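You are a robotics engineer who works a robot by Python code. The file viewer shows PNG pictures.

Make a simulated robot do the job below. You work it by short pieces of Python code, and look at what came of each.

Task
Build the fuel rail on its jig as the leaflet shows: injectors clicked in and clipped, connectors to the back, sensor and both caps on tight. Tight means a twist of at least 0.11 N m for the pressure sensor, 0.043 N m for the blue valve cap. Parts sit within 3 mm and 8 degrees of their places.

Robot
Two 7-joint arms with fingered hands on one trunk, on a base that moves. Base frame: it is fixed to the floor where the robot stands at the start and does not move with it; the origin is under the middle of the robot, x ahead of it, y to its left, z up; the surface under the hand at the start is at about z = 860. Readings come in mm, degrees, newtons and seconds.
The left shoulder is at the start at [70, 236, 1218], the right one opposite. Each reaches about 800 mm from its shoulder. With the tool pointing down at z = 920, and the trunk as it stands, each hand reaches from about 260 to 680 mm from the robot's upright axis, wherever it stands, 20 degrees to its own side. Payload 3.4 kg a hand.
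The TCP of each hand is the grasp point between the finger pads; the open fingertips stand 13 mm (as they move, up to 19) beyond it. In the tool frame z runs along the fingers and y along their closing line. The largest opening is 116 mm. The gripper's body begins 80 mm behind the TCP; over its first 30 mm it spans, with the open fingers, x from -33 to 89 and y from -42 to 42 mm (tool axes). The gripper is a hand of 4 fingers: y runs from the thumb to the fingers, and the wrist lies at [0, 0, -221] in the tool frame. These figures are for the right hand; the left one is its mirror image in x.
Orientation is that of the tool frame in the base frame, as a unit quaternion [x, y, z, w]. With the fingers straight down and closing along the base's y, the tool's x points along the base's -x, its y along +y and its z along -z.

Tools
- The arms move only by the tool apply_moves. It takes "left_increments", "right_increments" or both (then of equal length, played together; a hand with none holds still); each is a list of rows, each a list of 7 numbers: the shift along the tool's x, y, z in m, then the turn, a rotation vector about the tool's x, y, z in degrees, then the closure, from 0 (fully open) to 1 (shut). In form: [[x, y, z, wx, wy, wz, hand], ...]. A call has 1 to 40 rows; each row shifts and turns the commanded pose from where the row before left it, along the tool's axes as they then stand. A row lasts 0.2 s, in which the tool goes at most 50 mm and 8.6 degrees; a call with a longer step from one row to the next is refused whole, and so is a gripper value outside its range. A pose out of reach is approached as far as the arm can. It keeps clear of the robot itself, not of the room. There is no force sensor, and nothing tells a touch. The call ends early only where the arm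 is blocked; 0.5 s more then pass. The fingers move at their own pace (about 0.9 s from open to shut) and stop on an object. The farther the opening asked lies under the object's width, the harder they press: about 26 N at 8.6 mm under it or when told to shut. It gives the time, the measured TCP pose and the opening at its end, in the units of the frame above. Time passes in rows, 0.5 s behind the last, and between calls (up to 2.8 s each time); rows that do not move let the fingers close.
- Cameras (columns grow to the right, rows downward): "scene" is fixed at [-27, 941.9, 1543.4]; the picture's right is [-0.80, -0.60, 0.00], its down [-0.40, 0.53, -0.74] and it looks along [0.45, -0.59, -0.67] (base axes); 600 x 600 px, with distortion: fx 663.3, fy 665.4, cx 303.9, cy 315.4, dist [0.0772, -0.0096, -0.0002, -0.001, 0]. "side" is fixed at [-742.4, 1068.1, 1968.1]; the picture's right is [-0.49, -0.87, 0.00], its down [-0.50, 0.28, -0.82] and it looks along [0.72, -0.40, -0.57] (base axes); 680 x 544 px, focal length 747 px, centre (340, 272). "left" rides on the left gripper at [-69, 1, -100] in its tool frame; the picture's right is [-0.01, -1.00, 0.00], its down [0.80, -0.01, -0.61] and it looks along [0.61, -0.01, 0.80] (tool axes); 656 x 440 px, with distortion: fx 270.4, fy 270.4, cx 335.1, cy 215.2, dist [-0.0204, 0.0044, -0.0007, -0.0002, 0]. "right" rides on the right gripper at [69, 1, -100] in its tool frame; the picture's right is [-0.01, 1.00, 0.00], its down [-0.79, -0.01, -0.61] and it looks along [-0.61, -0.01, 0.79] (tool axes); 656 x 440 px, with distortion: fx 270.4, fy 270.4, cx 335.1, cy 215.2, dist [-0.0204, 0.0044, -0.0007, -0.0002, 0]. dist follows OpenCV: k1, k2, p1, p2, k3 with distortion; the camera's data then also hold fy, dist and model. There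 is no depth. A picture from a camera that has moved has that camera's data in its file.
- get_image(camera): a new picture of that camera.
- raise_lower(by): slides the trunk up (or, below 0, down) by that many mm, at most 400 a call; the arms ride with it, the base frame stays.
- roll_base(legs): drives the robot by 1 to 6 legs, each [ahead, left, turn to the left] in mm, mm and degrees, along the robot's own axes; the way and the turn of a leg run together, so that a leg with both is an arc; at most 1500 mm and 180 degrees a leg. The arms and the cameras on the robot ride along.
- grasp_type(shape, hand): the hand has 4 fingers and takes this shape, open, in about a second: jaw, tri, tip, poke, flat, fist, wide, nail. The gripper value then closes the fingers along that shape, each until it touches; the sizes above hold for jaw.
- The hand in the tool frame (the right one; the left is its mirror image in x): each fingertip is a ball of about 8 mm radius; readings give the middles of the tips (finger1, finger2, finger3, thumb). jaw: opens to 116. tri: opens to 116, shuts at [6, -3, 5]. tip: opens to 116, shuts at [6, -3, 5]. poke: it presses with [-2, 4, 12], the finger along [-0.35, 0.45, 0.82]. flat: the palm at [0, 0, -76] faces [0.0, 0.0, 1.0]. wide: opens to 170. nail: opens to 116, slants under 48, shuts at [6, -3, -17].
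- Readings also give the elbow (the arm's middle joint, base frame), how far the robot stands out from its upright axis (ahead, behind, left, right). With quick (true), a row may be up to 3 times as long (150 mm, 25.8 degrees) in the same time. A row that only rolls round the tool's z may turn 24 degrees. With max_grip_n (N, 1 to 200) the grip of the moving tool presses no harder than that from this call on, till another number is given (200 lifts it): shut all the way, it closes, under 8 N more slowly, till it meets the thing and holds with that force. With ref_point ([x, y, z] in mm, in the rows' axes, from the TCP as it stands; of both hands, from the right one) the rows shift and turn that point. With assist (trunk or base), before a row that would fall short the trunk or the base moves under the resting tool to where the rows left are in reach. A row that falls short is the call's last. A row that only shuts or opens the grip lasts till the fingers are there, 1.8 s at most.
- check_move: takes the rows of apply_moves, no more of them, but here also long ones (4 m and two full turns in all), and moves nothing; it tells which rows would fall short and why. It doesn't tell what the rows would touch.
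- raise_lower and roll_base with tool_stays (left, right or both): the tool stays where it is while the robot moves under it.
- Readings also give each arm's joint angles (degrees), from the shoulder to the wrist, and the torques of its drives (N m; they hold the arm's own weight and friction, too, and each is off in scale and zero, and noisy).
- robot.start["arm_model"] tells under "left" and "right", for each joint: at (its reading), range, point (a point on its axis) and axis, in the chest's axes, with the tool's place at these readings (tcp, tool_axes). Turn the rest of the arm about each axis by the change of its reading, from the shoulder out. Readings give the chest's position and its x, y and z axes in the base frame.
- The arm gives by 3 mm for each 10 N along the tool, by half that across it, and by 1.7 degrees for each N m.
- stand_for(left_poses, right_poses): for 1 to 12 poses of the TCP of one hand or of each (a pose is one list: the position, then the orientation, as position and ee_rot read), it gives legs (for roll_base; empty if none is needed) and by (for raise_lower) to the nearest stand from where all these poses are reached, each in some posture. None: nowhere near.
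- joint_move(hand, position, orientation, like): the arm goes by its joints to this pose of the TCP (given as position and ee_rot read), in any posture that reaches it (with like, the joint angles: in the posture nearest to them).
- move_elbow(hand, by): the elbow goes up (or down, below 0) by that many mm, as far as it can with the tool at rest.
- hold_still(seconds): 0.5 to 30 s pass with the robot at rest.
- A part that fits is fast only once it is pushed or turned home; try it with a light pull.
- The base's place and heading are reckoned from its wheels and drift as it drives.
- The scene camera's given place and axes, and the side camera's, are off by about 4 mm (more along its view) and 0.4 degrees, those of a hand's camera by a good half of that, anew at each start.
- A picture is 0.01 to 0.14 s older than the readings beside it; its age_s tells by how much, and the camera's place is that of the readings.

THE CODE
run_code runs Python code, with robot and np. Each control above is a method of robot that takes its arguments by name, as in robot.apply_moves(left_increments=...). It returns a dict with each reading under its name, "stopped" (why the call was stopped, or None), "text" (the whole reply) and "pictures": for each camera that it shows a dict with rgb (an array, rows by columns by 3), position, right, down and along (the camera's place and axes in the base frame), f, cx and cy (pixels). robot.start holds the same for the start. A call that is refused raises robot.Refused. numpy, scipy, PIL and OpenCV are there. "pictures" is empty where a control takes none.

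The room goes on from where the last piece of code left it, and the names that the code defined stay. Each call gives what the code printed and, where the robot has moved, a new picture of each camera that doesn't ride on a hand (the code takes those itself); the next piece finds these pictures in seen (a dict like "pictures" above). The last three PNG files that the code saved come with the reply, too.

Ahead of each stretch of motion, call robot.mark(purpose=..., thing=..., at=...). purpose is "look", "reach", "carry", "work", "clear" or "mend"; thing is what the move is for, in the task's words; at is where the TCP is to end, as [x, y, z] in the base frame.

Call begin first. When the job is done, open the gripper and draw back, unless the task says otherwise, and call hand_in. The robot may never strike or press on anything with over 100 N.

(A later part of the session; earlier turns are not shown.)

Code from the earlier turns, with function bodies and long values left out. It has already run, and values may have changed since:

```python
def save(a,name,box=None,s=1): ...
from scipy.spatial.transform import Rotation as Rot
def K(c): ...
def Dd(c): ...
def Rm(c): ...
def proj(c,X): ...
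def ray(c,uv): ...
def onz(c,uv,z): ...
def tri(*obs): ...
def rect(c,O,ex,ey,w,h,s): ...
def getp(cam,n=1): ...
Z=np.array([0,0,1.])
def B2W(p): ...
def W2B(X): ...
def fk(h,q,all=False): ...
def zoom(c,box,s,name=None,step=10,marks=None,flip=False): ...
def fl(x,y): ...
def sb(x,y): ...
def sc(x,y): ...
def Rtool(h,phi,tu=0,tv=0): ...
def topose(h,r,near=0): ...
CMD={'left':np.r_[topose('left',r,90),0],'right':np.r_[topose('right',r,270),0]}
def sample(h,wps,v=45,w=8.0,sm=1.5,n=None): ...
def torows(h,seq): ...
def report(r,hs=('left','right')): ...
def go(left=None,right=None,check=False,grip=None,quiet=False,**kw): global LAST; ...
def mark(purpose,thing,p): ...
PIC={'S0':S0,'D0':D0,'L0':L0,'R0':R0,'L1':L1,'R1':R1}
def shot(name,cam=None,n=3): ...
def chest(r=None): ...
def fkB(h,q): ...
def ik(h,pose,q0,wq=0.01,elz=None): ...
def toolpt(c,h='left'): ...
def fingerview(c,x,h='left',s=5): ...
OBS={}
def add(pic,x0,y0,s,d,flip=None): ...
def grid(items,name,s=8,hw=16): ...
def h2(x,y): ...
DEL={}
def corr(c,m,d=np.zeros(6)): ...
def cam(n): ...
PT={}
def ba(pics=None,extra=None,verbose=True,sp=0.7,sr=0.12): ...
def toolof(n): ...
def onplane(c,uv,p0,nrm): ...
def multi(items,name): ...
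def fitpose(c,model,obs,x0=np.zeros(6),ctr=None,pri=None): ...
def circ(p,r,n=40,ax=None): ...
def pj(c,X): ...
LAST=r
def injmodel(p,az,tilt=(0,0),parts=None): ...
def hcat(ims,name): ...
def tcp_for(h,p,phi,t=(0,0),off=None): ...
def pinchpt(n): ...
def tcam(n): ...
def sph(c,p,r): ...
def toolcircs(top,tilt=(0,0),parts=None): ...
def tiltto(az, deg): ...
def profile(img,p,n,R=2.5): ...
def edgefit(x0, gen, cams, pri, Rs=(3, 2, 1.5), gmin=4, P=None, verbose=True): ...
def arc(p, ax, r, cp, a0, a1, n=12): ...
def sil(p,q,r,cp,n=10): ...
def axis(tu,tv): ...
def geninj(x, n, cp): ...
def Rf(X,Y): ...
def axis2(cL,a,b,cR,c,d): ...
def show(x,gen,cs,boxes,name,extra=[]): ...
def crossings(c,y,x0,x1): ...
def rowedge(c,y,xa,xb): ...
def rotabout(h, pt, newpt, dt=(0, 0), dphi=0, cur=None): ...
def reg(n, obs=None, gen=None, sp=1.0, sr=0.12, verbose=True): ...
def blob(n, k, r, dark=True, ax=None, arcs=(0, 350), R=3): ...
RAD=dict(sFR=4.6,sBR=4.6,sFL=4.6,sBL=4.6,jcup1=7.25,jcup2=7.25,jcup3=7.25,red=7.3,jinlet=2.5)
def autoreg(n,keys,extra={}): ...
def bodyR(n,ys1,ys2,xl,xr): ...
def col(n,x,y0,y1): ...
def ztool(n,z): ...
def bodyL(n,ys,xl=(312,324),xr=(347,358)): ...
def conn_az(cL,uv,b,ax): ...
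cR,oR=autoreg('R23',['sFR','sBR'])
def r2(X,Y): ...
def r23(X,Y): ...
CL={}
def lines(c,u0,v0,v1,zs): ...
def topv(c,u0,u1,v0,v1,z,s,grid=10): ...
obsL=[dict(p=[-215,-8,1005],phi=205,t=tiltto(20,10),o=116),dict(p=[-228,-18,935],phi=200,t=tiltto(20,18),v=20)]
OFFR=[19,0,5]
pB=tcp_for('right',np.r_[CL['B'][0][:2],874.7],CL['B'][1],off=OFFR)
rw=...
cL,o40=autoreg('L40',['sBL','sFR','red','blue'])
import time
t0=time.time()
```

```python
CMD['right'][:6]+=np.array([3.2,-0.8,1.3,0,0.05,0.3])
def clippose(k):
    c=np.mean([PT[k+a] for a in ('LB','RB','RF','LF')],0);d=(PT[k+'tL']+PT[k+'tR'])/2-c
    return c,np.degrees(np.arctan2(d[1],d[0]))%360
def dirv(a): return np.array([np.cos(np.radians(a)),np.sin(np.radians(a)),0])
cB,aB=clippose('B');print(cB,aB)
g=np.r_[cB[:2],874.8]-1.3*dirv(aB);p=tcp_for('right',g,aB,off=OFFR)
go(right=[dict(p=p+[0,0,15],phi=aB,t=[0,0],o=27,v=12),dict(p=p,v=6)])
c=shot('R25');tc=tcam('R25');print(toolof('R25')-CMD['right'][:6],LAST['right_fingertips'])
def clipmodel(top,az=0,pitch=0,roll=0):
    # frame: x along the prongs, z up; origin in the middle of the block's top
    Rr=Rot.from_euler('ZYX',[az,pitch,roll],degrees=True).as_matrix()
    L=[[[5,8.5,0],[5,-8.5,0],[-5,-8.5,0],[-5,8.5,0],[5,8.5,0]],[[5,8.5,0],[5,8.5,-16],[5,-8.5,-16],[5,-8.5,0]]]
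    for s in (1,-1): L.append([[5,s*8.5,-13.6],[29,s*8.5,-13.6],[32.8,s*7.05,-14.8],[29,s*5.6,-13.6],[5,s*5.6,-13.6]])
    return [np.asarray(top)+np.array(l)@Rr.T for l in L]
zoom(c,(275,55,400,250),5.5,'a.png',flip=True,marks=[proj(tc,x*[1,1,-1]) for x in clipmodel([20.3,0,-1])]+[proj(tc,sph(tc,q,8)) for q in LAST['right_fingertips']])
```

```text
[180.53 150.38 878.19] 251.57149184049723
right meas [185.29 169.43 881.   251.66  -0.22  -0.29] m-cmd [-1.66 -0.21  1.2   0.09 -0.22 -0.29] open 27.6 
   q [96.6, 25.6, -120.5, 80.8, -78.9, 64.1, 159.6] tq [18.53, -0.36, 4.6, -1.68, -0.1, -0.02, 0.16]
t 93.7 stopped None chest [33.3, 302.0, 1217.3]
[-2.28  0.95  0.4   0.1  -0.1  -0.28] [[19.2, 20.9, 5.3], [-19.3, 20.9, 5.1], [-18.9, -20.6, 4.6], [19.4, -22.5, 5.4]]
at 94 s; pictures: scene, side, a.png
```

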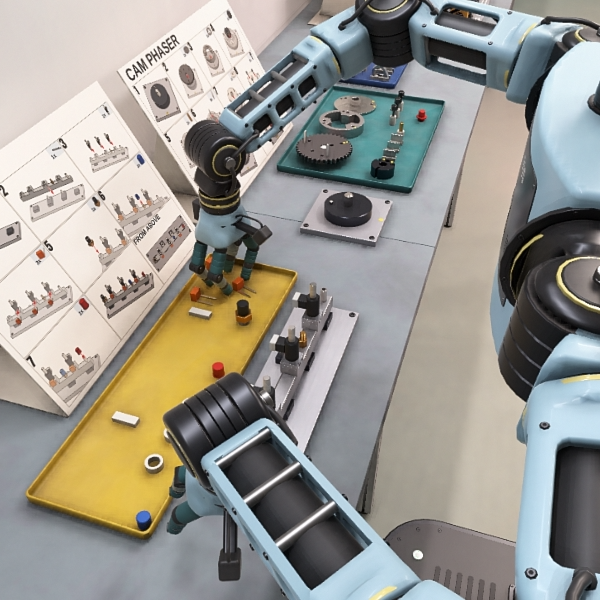

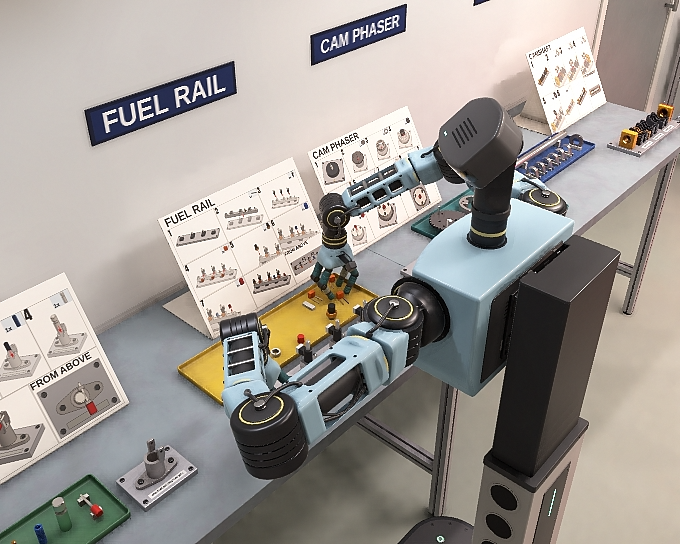

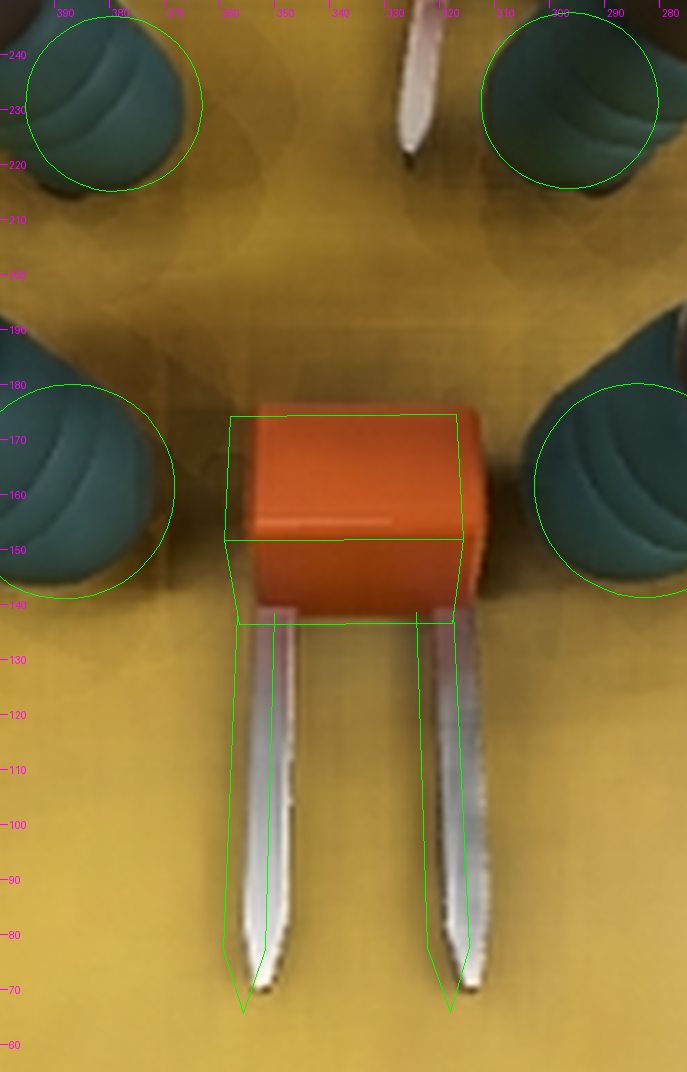

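```python
Rt=Rtool('right',*CMD['right'][3:6])
go(right=[dict(d=Rt@np.array([-1.1,-1.6,1.0]),o=23,n=1.5)],sm=0.5,quiet=True)
shot('R26')
go(right=[dict(o=8,n=1)],sm=0,quiet=True);print(LAST['right_grip_width'],LAST['right_fingertips'])
shot('R27')
mark('carry','clip',[-90,-38,934])
go(right=[dict(d=[0,0,10],v=7),dict(d=[0,0,25],v=20)])
shot('R28')
hcat([zoom(PIC[n],(295,55,380,200),6,flip=True) for n in ['R26','R27','R28']],'a.png')
```

```text
10.7 [[18.4, 13.9, 4.6], [-19.1, 6.0, 1.3], [-19.4, -6.5, 0.8], [18.7, -13.1, 4.3]]
right meas [187.87 168.65 913.7  251.66  -0.18  -0.18] m-cmd [-0.94 -1.52 -0.1   0.09 -0.18 -0.18] open 9.8 
   q [100.3, 27.8, -119.2, 83.9, -77.6, 67.2, 159.9] tq [19.58, -0.29, 5.1, -1.32, 0.06, 0.06, 0.14]
t 97.8 stopped None chest [33.3, 302.0, 1217.3]
at 98 s; pictures: scene, side, a.png
```

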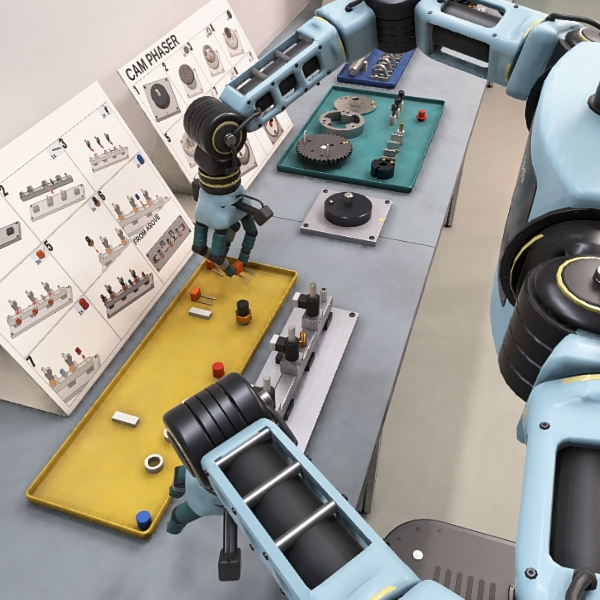

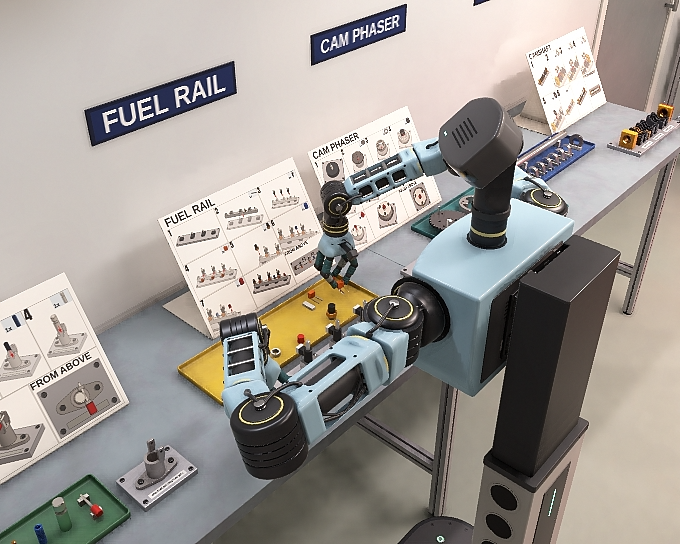

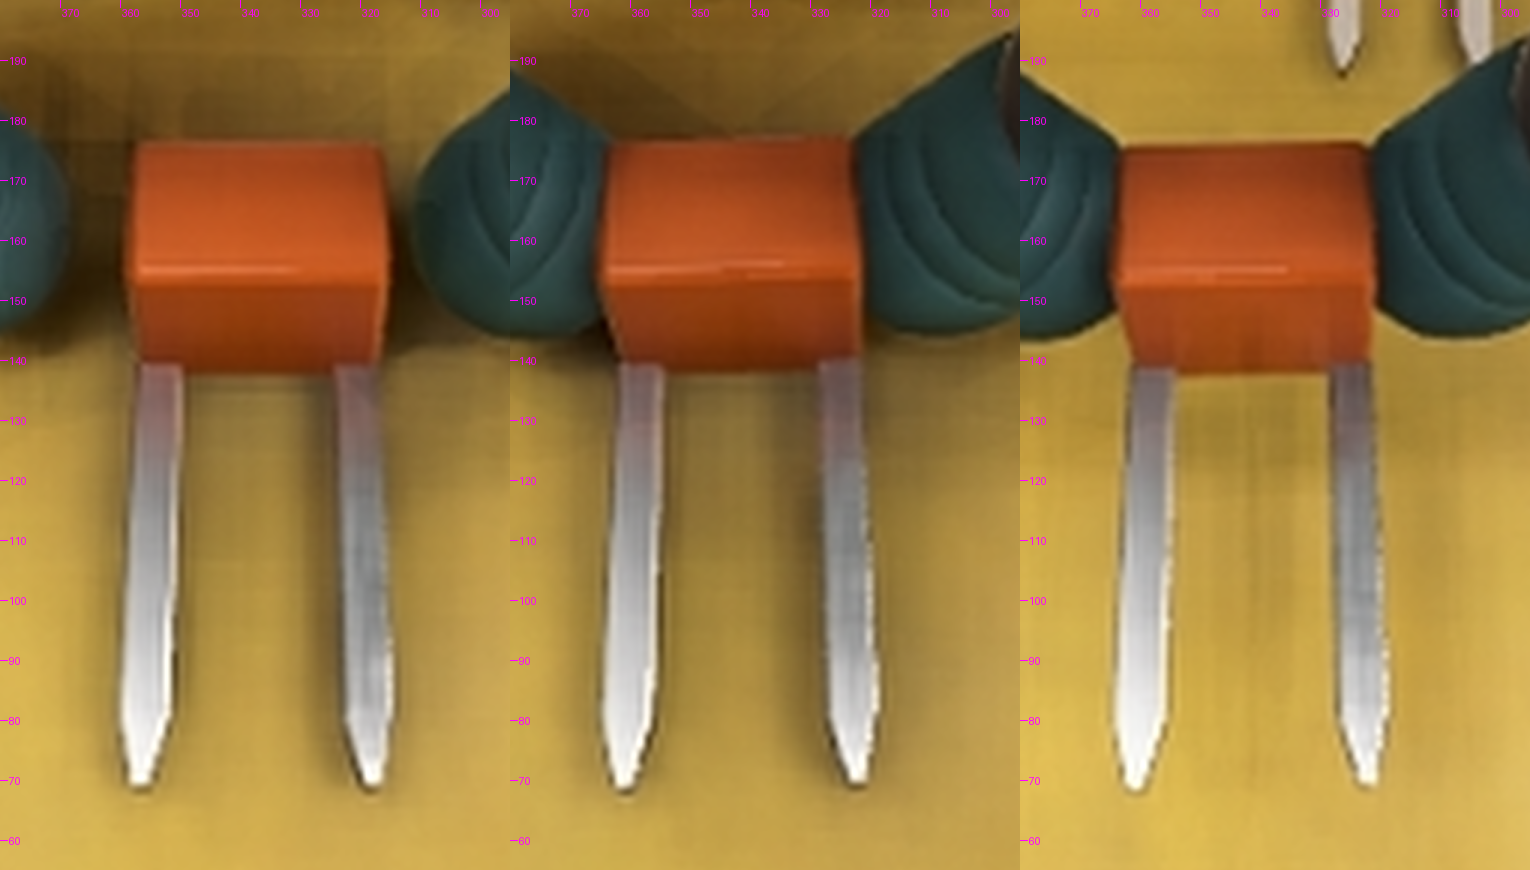

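```python
PT['jcup1']=2*PT['jcup2']-PT['jcup3']
def clipcarry(k,gap=9):
    c=PT['jcup%d'%k];e=np.array([c[0]+1.5,c[1]-12-gap-32.8-19,936.5]);s=CMD['right'][:3];a0=CMD['right'][3]
    m1=np.r_[s[:2]+(e[:2]-s[:2])*.2,1000];m2=np.r_[s[:2]+(e[:2]-s[:2])*.45,1020];m3=np.r_[e[0]+15,e[1]-3,1018]
    return [dict(p=m1,phi=a0+(449.5-a0)*.28),dict(p=m2,phi=a0+(449.5-a0)*.5),dict(p=m3,phi=440),dict(p=e+[0,-6,35],phi=449.5,v=22),dict(p=e+[0,-2,8],v=14),dict(p=e,v=5)]
rw=clipcarry(1)
rr=go(right=rw,check=True,w=8.5)
if 'every row' in rr['text']:
    go(right=rw,w=8.5)
    shot('R29');shot('L42');print(toolof('R29')-CMD['right'][:6])
    hcat([zoom(PIC['R29'],(270,0,410,200),5),zoom(PIC['L42'],(220,250,325,340),9,flip=True)],'a.png')
```

```text
30 rows; every row is in reach
right fingertips at the last pose, as now bent (base frame): [[274.0, 516.0, 930.0], [235.0, 512.0, 933.0], [231.0, 526.0, 933.0], [265.0, 543.0, 930.0]]
right meas [-88.9  -75.9  935.9  449.73  -0.13  -0.09] m-cmd [-0.13 -1.9  -0.6   0.23 -0.13 -0.09] open 10.6 
   q [95.8, -11.9, -103.8, 95.2, -85.6, 74.5, 16.5] tq [13.97, 0.79, 5.36, -1.09, -0.04, 0.0, 0.11]
t 104.5 stopped None chest [33.1, 303.3, 1216.3]
[-0.8  -0.62 -1.32  0.12 -0.06  0.02]
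at 104 s; pictures: scene, side, a.png
```

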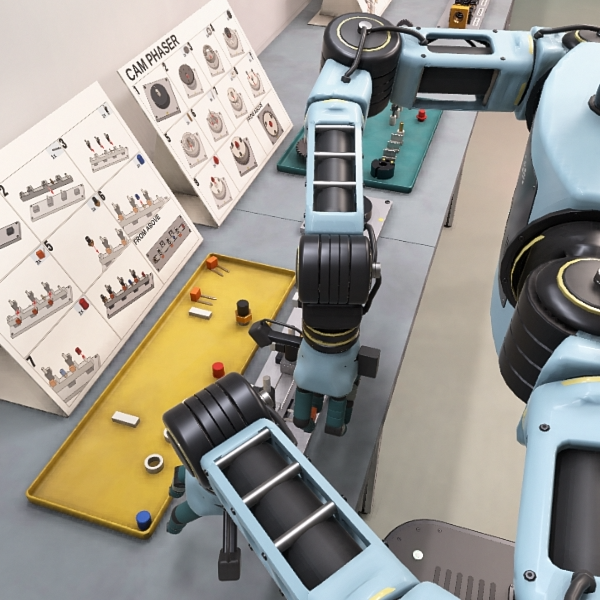

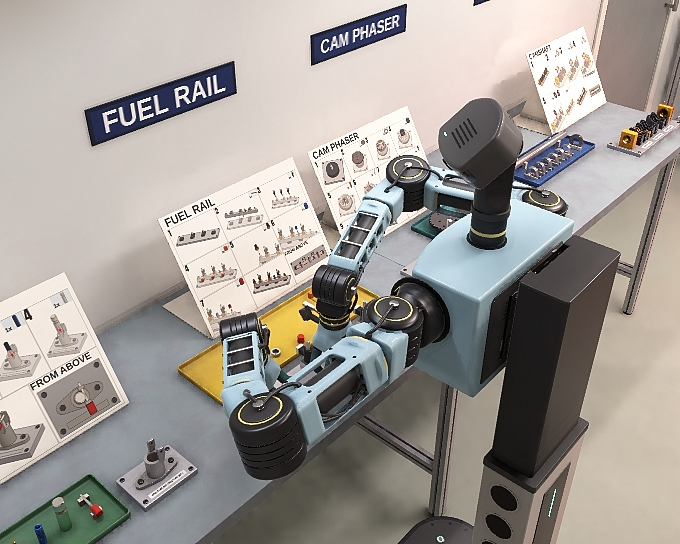

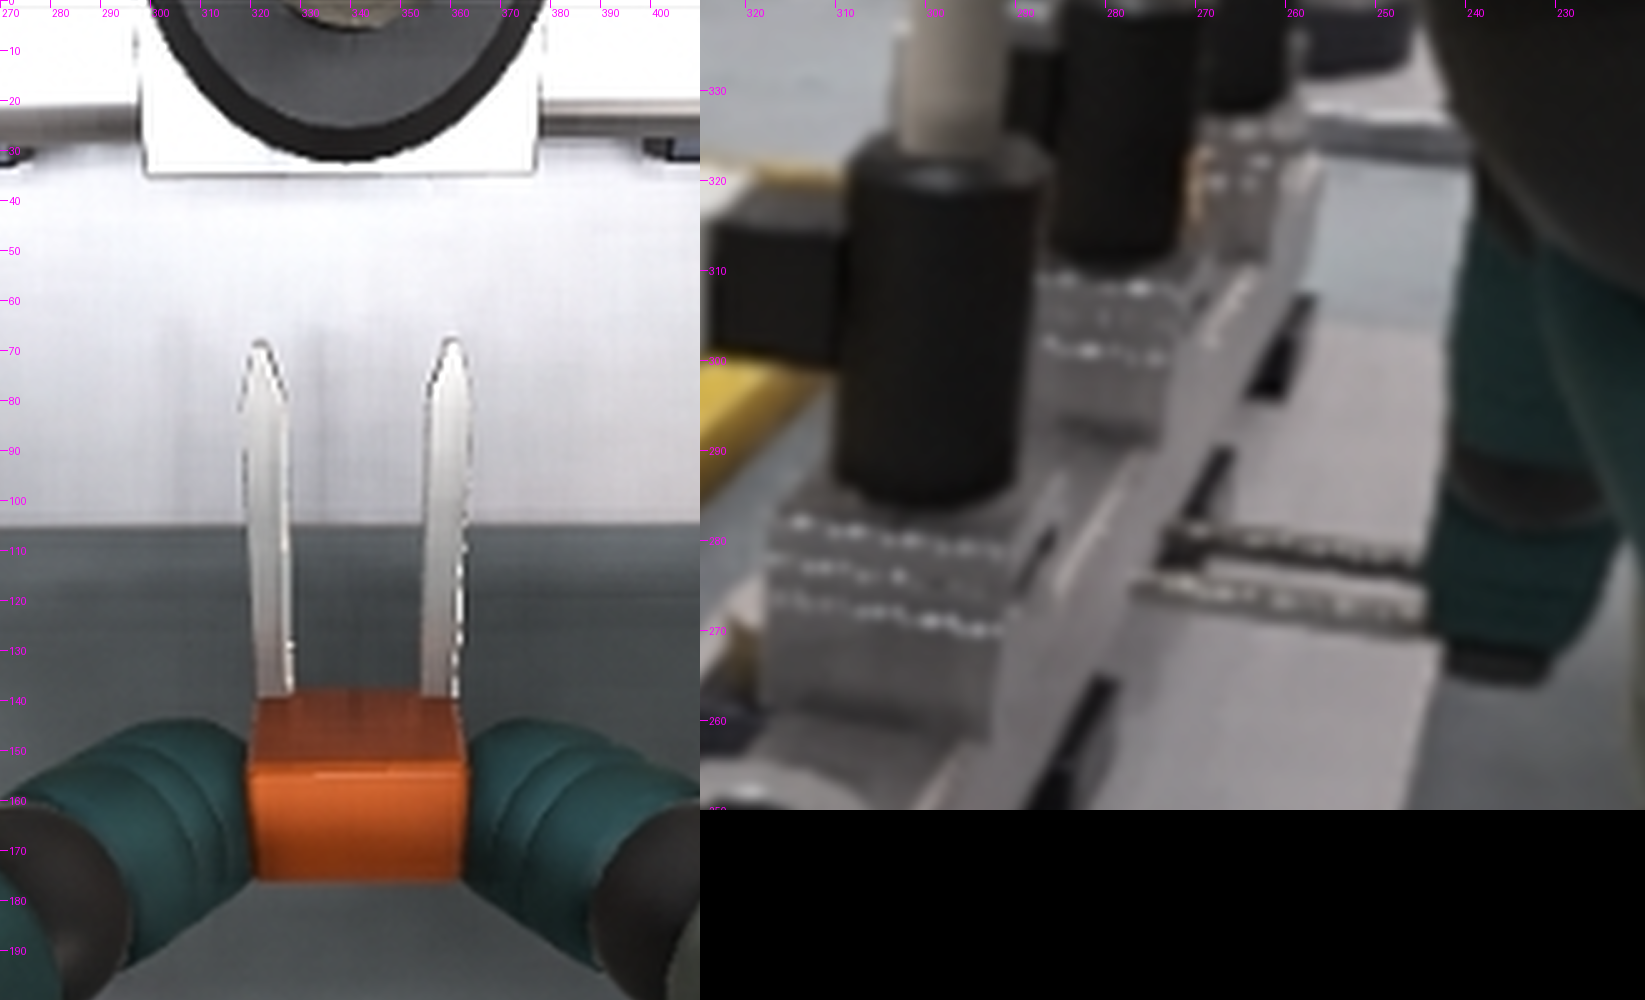

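```python
for k in (1,2,3):
    for a,(su,sv) in dict(FL=(-1,-1),FR=(1,-1),BL=(-1,1),BR=(1,1)).items(): PT['q%d%s'%(k,a)]=PT['jcup%d'%k]+[13*su+.1*sv,12*sv-.11*su,0]
DEL['L42']=DEL['L41'].copy();cL,oL=autoreg('L42',['sBL','sFL','sFR'])
def seams(c,u0,vc):
    zs=np.arange(913,928,.2);l=lines(c,u0,vc-9,vc+9,zs)
    return [(round(float(z),1),int(a)) for z,a,p_,q_ in zip(zs[1:],l[1:],l,l[2:]) if a>p_ and a>q_]
for k in (1,2,3): print(k,seams(cL,PT['jcup%d'%k][0]-13,PT['jcup%d'%k][1]))
cR=reg('R29',dict(q1FL=(299.2,35.6),q1FR=(377.2,35.0)))
def lf(X,Y): return (325-X/9,340-Y/9)
def clipmeas(cR,cL,tipsR,rootsR,near,k,far=None):
    z=919.7
    for it in range(3):
        tp=[W2B(onz(cR,q,z)) for q in tipsR];rt=[W2B(onz(cR,q,z+1)) for q in rootsR]
        d=np.mean(tp,0)-np.mean(rt,0);nrm=np.cross(d,Z)
        a,b=[onplane(cL,q,tp[0],nrm) for q in near];z=a[2]
    c=PT['jcup%d'%k];tm=np.mean(tp,0)
    print('tips',tp,'spacing',np.linalg.norm(tp[0]-tp[1]));print('du',tm[0]-c[0],'gap',c[1]-12-tm[1],'yaw',np.degrees(np.arctan2(d[1],d[0])),'near prong',a,b,'pitch up',np.degrees(np.arctan2(a[2]-b[2],a[1]-b[1])))
    if far: print('far prong',[onplane(cL,q,tp[1],nrm) for q in far])
    return tm,a,b,d
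tm,a,b,d=clipmeas(cR,cL,[(322,68),(360.2,67.6)],[(325,139.4),(358,139.2)],[lf(440,587),lf(725,625)],1,[lf(475,528),lf(720,567)])
ca=cam('L42')
zoom(ca,(235,255,325,295),16,'a.png',flip=True,marks=[pj(ca,[[PT['jcup1'][0]+du,v,z] for v in np.linspace(-13.3,-50,5)]) for du in (-7,7) for z in (919.7,)]+[pj(ca,[PT['jcup1']+q for q in [[-9.3,-12,-4.1],[9.3,-12,-4.1],[9.3,-12,-8.1],[-9.3,-12,-8.1],[-9.3,-12,-4.1]]])])
```

```text
L42 reg [-0.13  0.41 -0.22  0.02  0.01  0.01] {'sBL': [0.1, -0.0], 'sFL': [-0.0, -0.0]}
1 [(918.4, 107), (922.2, 99), (926.0, 109)]
2 [(918.0, 91), (922.4, 76), (926.0, 88)]
3 [(918.6, 72), (922.0, 68), (925.8, 68)]
R29 reg [-2.07  0.98  0.14  0.02  0.03 -0.01] {'q1FL': [-0.1, -0.0], 'q1FR': [-0.0, 0.1]}
tips [array([-96.36, -23.52, 921.95]), array([-82.32, -23.58, 921.95])] spacing 14.040279865935961
du 0.9325795714850074 gap 10.350889728363601 yaw 90.25159039983765 near prong [-96.36 -24.96 921.95] [-96.24 -51.03 922.19] pitch up -0.5196120839931456
far prong [array([-82.32, -25.7 , 922.91]), array([-82.21, -49.27, 922.32])]
at 104 s; pictures: a.png
```

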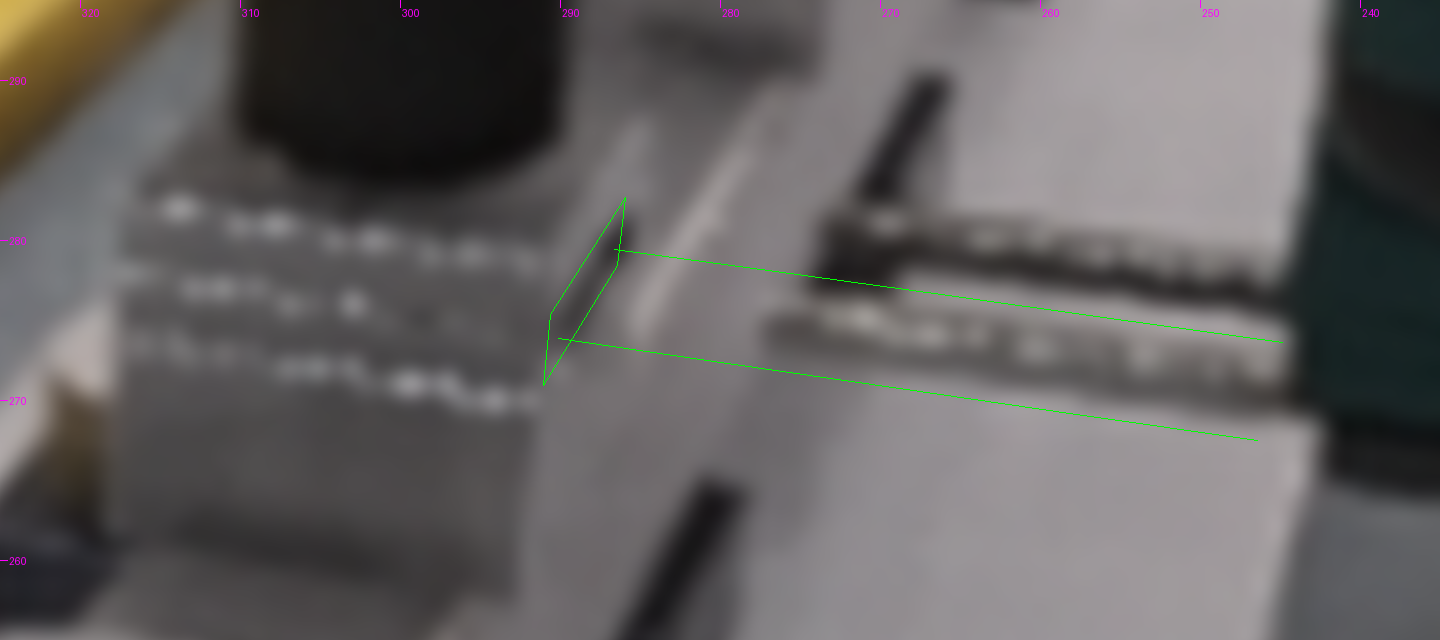

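```python
SLOTZ=920.25
def cliptarget(k,gap): c=PT['jcup%d'%k];return np.array([c[0]-.1,c[1]-12-gap,SLOTZ])
pt=np.r_[tm[:2],922.15]
wp=rotabout('right',pt,cliptarget(1,3),dphi=-0.7);w1=dict(wp);w1['p']=wp['p']-[0,3,0];w1['v']=3
go(right=[w1,dict(p=wp['p'],v=2)])
shot('R30');shot('L43');DEL['L43']=DEL['L42'].copy();cL,oL=autoreg('L43',['sBL','sFL'])
def slotmarks(c,k):
    q=PT['jcup%d'%k]
    return [pj(c,[[q[0]+du,v,SLOTZ] for v in np.linspace(q[1]-12,q[1]-50,5)]) for du in (-7.1,7.1)]
hcat([zoom(PIC['R30'],(285,20,395,160),6),zoom(cL,(245,258,305,295),14,flip=True,marks=slotmarks(cL,1))],'a.png')
```

```text
right meas [-93.47 -68.53 931.6  449.15  -0.13  -0.09] m-cmd [-3.05 -1.88 -3.    0.35 -0.13 -0.09] open 9.8 
   q [95.4, -12.1, -104.1, 93.3, -85.5, 74.5, 15.4] tq [14.1, 0.69, 5.19, -0.67, -0.08, 0.03, 0.14]
t 106.1 stopped None chest [33.1, 303.3, 1216.3]
L43 reg [-0.12  0.38 -0.23  0.02  0.01  0.01] {'sBL': [0.1, -0.0], 'sFL': [-0.0, -0.0]}
at 106 s; pictures: scene, side, a.png
```

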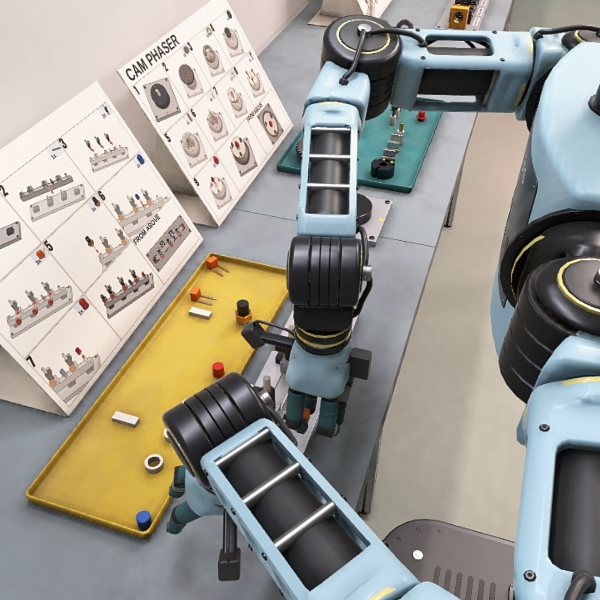

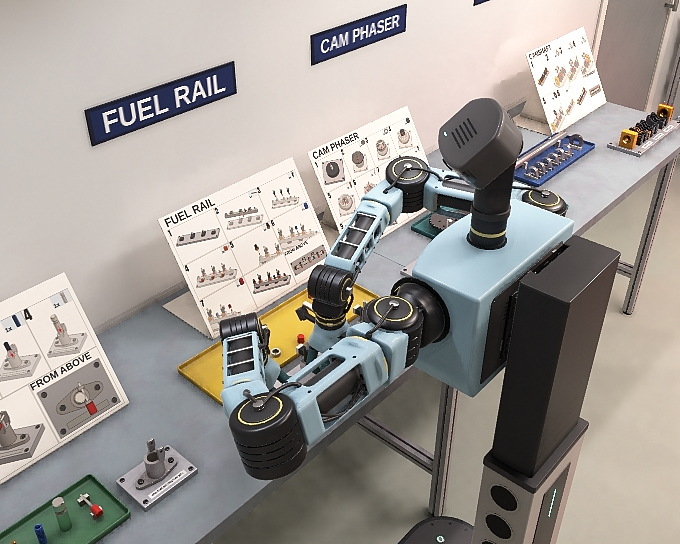

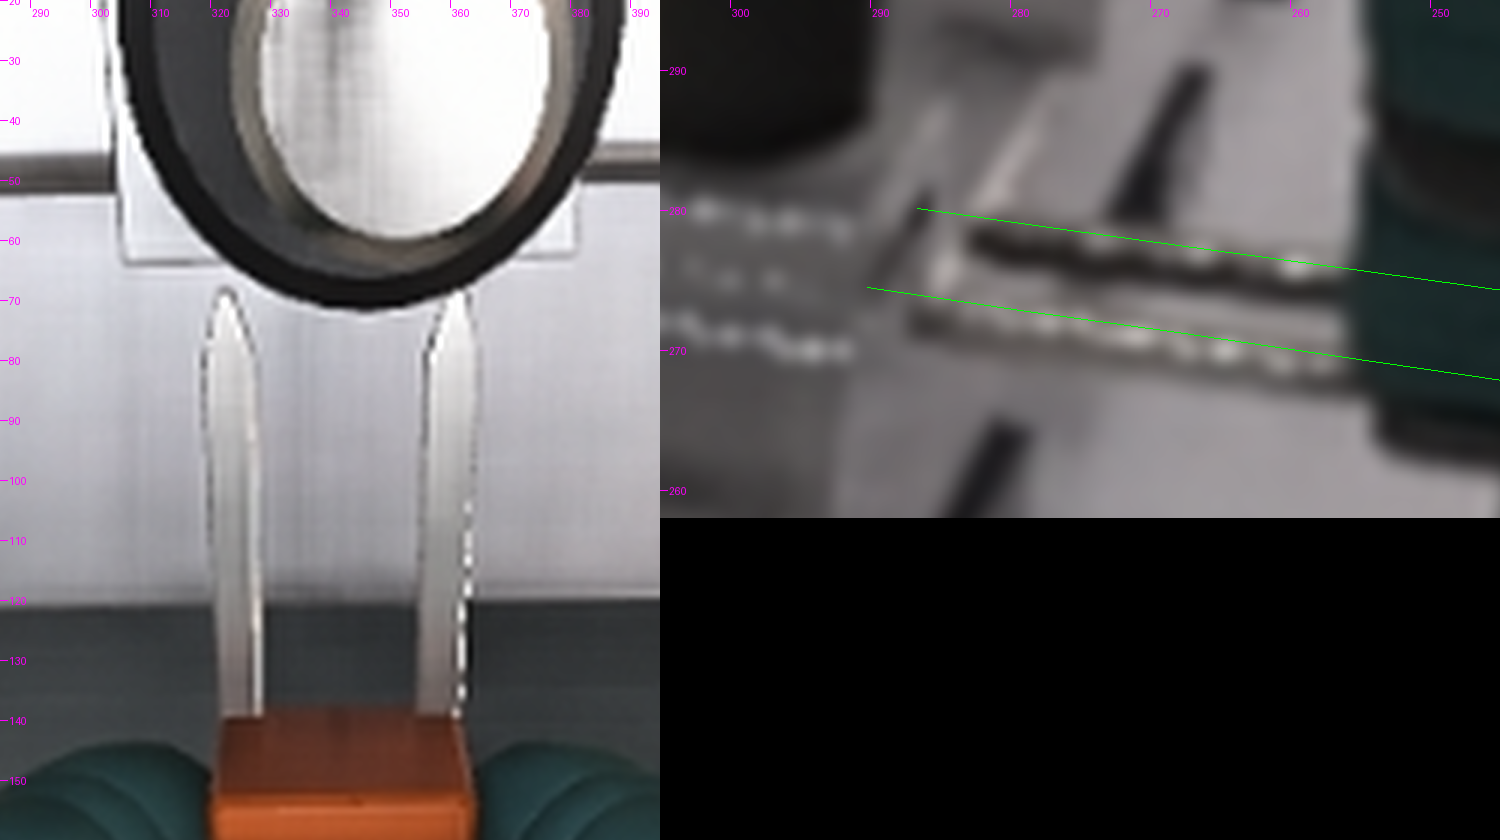

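```python
go(right=[dict(d=[0.3,1.0,0.6],n=2)],sm=0.5)
shot('R31');shot('L44');DEL['L44']=DEL['L43'].copy();cL,oL=autoreg('L44',['sBL','sFL'])
hcat([zoom(PIC['R31'],(285,20,395,110),6),zoom(cL,(245,258,305,295),14,flip=True,marks=slotmarks(cL,1))],'a.png')
```

```text
right meas [-90.62 -67.29 933.2  449.15  -0.13  -0.09] m-cmd [-0.49 -1.63 -2.    0.35 -0.13 -0.09] open 9.1 
   q [95.4, -12.0, -104.1, 93.4, -85.4, 74.5, 15.3] tq [13.25, 1.3, 5.09, -1.24, -0.14, 0.0, 0.1]
t 107.4 stopped None chest [33.1, 303.3, 1216.3]
L44 reg [-0.15  0.41 -0.2   0.02  0.01  0.01] {'sBL': [0.1, -0.0], 'sFL': [-0.0, -0.0]}
at 107 s; pictures: scene, side, a.png
```

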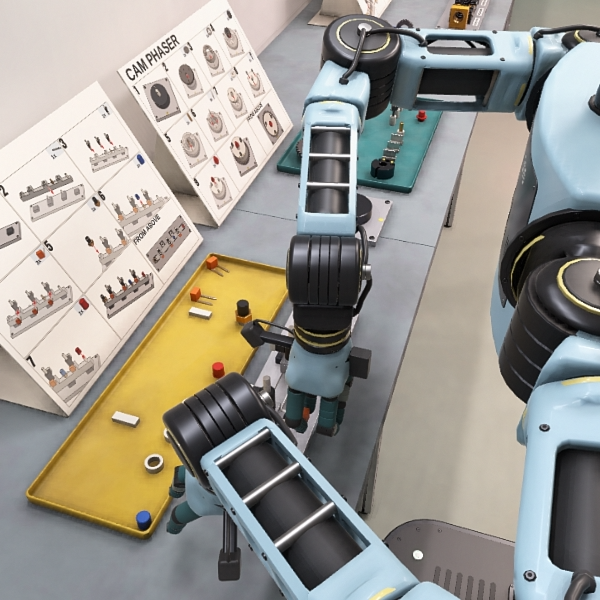

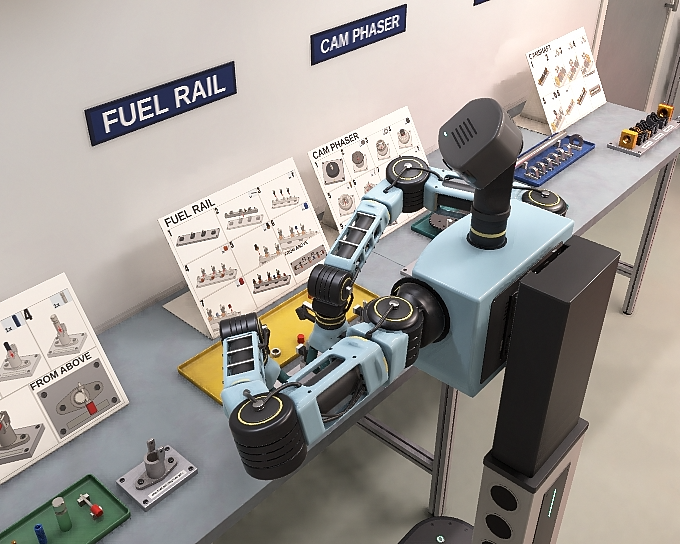

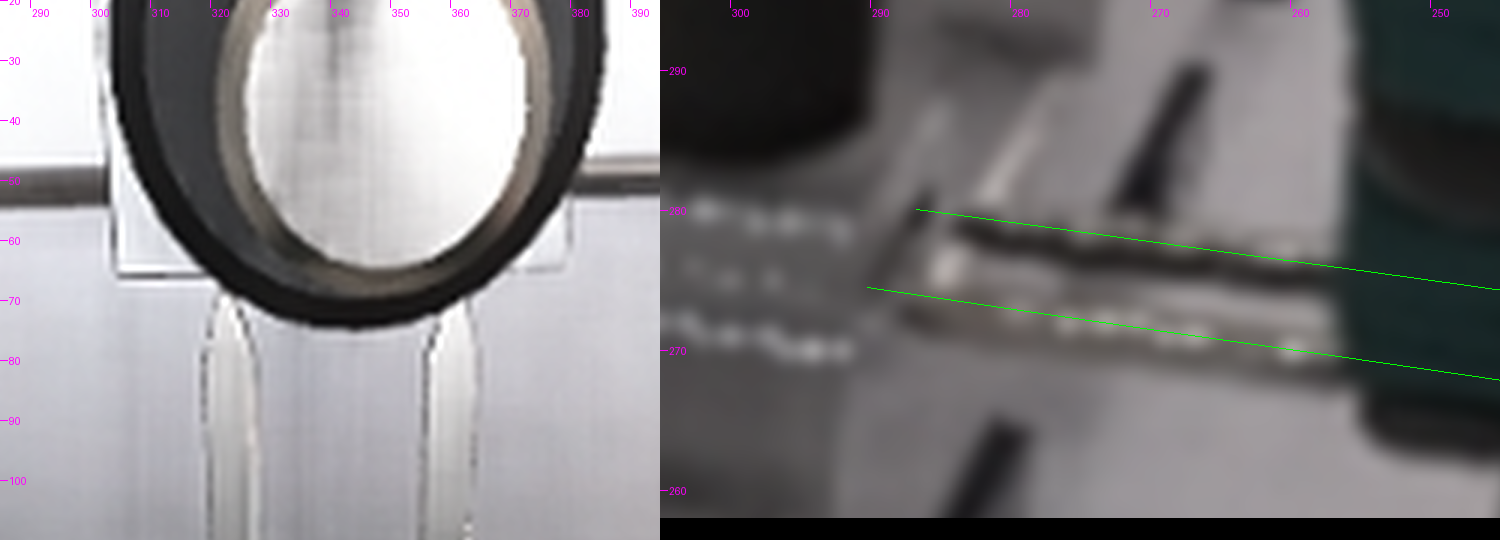

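```python
mark('work','clip',[-90,-38,935])
go(right=[dict(d=[0,0.8,0.5],v=1),dict(d=[0.1,13,0],v=2.5)],sm=1)
shot('R32');shot('L45');DEL['L45']=DEL['L44'].copy();cL,oL=autoreg('L45',['sBL','sFL'])
hcat([zoom(PIC['R32'],(275,40,405,200),5),zoom(cL,(245,250,325,305),12,flip=True,marks=slotmarks(cL,1))],'a.png')
```

```text
right meas [-90.68 -52.26 934.6  449.15  -0.13  -0.09] m-cmd [-0.65 -0.41 -1.1   0.35 -0.13 -0.09] open 9.9 
   q [95.3, -11.4, -104.0, 91.4, -85.0, 74.9, 12.8] tq [13.93, 0.44, 5.32, -0.93, -0.03, 0.06, 0.12]
t 109.3 stopped None chest [33.1, 303.3, 1216.3]
L45 reg [-0.11  0.36 -0.2   0.02  0.01  0.01] {'sBL': [0.1, -0.1], 'sFL': [-0.0, 0.0]}
at 109 s; pictures: scene, side, a.png
```

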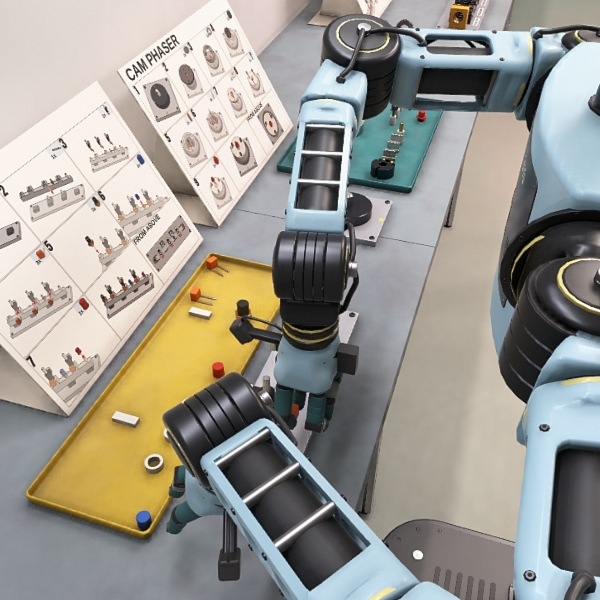

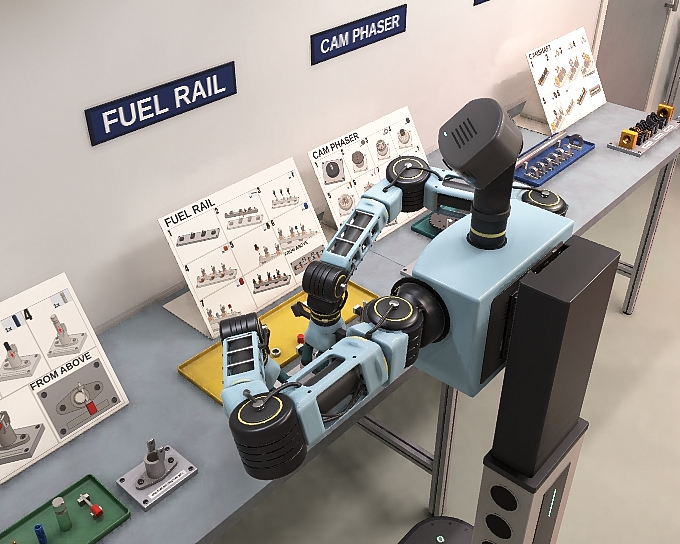

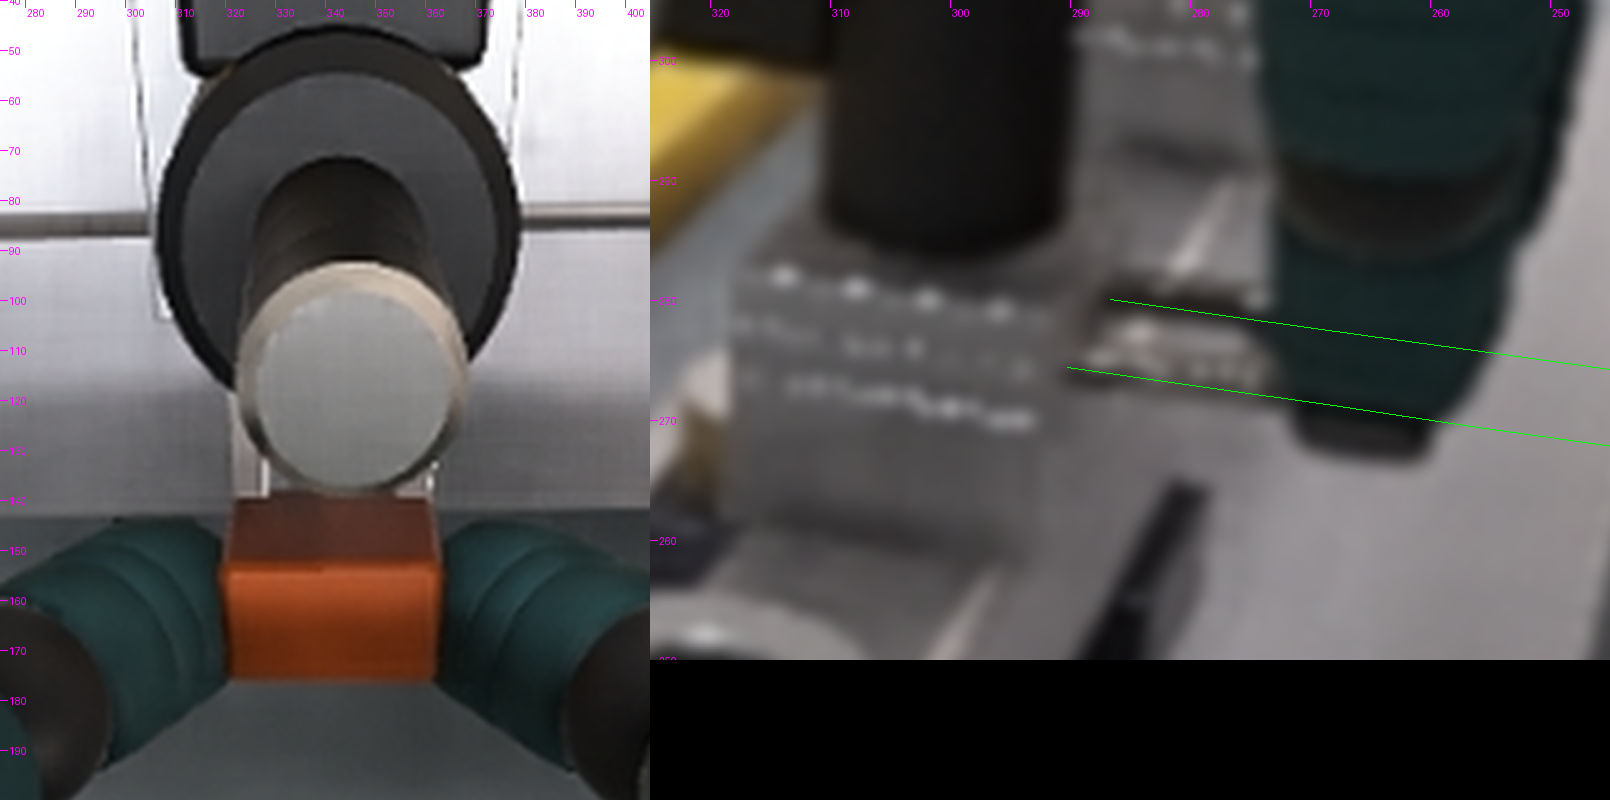

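```python
cR=reg('R32',dict(q1FL=(305.8,104)));f=W2B(onz(cR,(341.3,139.3),921.5));gap=PT['jcup1'][1]-12-f[1];print(f,gap)
go(right=[dict(d=[0.05,gap-3,-0.4],v=3),dict(d=[0,4.5,0],v=1.5)],sm=1)
shot('R33');shot('L46');DEL['L46']=DEL['L45'].copy();cL,oL=autoreg('L46',['sBL','sFL']);print(toolof('R33')-CMD['right'][:6])
hcat([zoom(PIC['R33'],(275,60,405,220),5),zoom(cL,(245,230,345,315),10,flip=True,marks=slotmarks(cL,1))],'a.png')
```

```text
R32 reg [-2.5   1.56  0.29  0.02  0.03 -0.01] {'q1FL': [-0.1, 0.0]}
[-89.95 -29.09 921.5 ] 15.890802637182851
right meas [-92.54 -36.31 934.5  449.15  -0.11   0.02] m-cmd [-2.56 -1.85 -0.8   0.35 -0.11  0.02] open 6.4 
   q [94.8, -11.2, -104.1, 88.4, -84.7, 75.1, 9.5] tq [15.21, 0.54, 5.04, -1.43, -0.33, 0.09, 0.12]
t 111.7 stopped None chest [32.7, 303.0, 1216.3]
L46 reg [-0.12  0.41 -0.19  0.02  0.01  0.01] {'sBL': [0.1, 0.0], 'sFL': [-0.0, -0.1]}
[-2.04 -1.47 -1.42  0.41  0.02 -0.07]
at 112 s; pictures: scene, side, a.png
```

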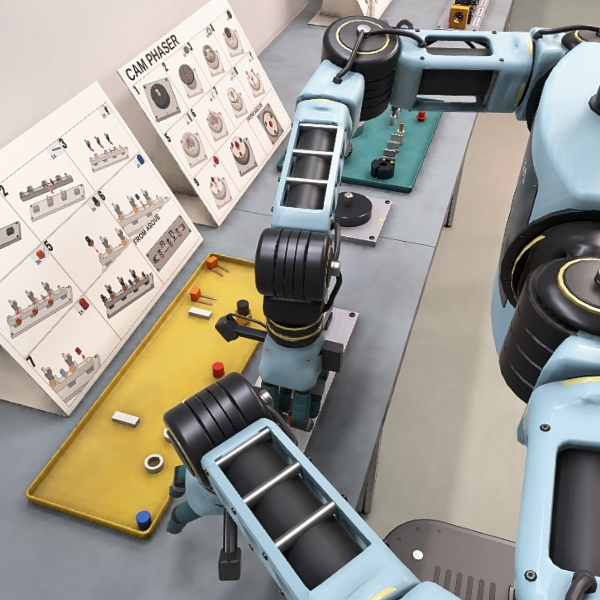

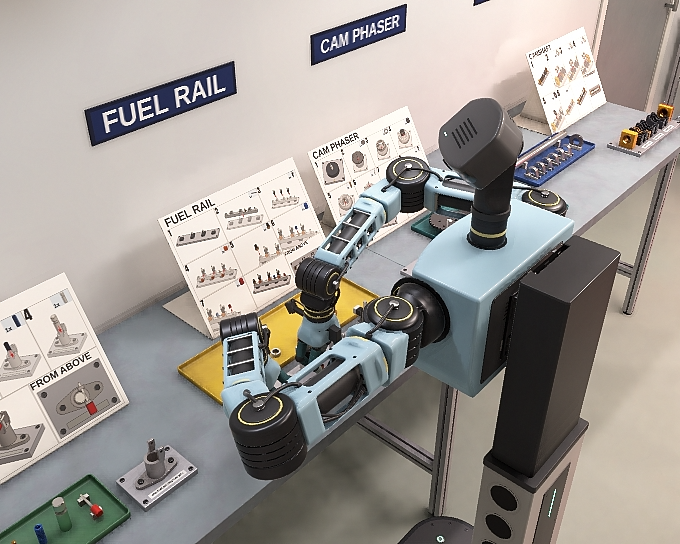

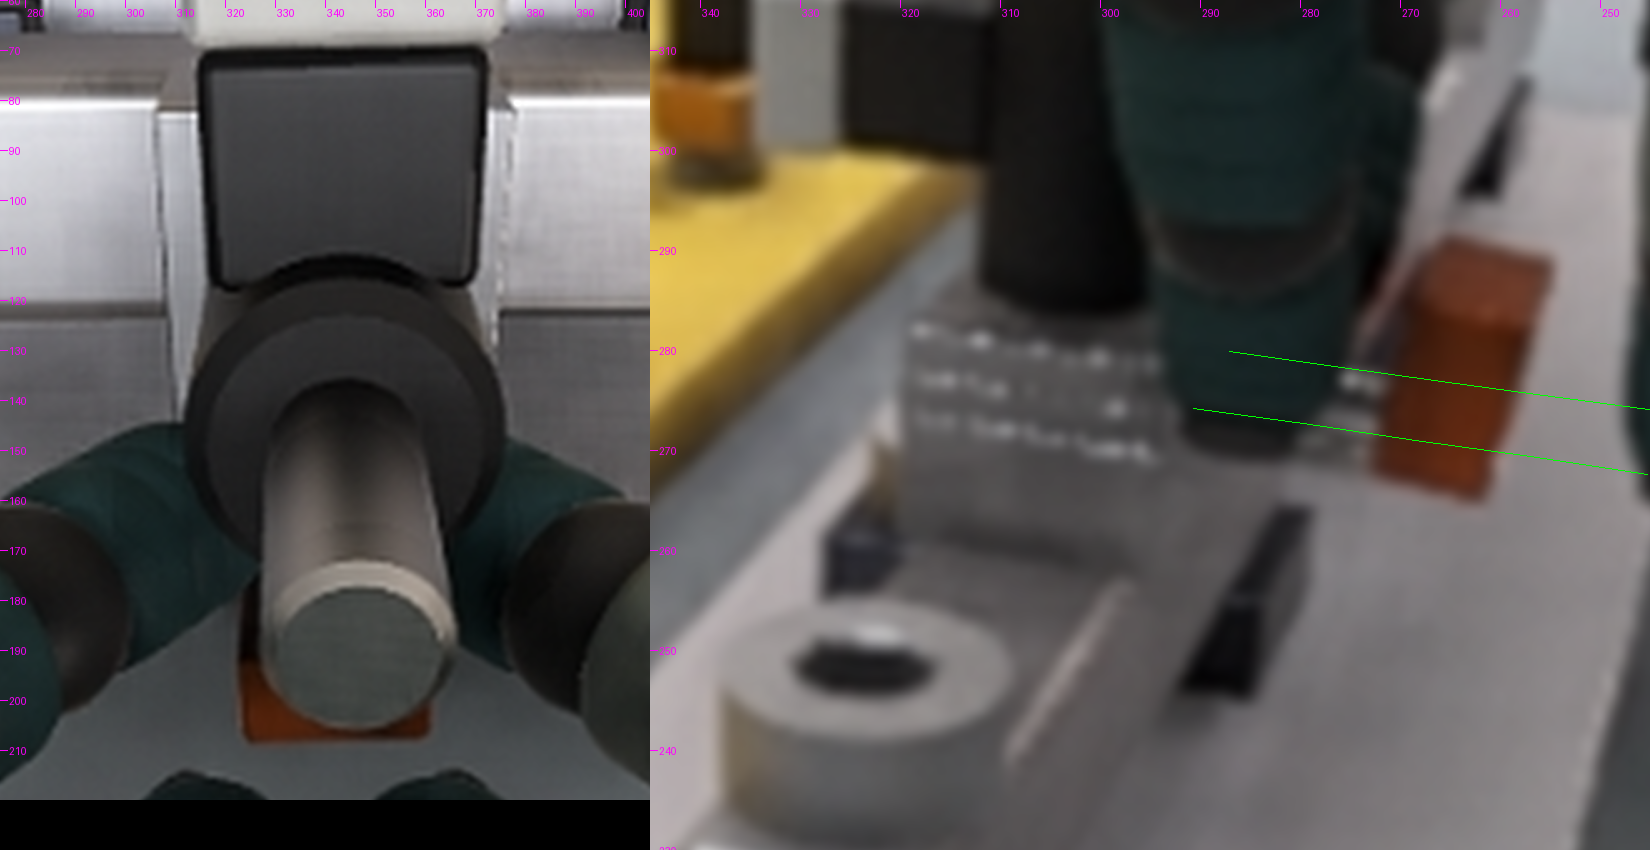

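```python
c1=PT['jcup1']
def pushpose(k,vface,z=923.0,du=0):
    return tcp_for('right',[PT['jcup%d'%k][0]+du,vface-8,z],449.5,t=tiltto(90,5),off=[19,0.5,5])
mark('mend','clip',pushpose(1,-23.2))
go(right=[dict(o=30,n=1)],sm=0,quiet=True)
BIAS=np.array([1.3,1.2,1.2])
p=pushpose(1,-47)+BIAS
go(right=[dict(d=[0,-30,0],v=12),dict(p=p+[0,-2,3],t=tiltto(90,5),phi=449.3,v=8),dict(p=p,o=2,n=3)],sm=1)
shot('R34');shot('L47');DEL['L47']=DEL['L46'].copy();cL,oL=autoreg('L47',['sBL','sFL']);print(toolof('R34')-CMD['right'][:6],LAST['right_fingertips'])
hcat([zoom(PIC['R34'],(275,0,405,200),4),zoom(cL,(225,245,325,315),10,flip=True,marks=slotmarks(cL,1))],'a.png')
```

```text
right meas [-90.51 -75.03 925.8  449.63   4.84  -0.24] m-cmd [-0.87 -1.88 -1.73  0.33 -0.16 -0.24] open 0.0 
   q [98.0, -14.2, -106.4, 96.7, -89.0, 72.7, 21.1] tq [13.45, 1.03, 5.46, -0.81, -0.17, 0.05, 0.16]
t 115.7 stopped None chest [32.4, 303.9, 1215.7]
L47 reg [-0.18  0.43 -0.18  0.02  0.01  0.01] {'sBL': [0.1, -0.0], 'sFL': [-0.1, -0.0]}
[-1.41 -0.66 -2.44  0.33 -0.12 -0.27] [[19.5, 6.5, 5.2], [-18.8, 3.4, 4.0], [-18.7, -5.0, 3.9], [18.9, -3.1, 4.1]]
at 116 s; pictures: scene, side, a.png
```

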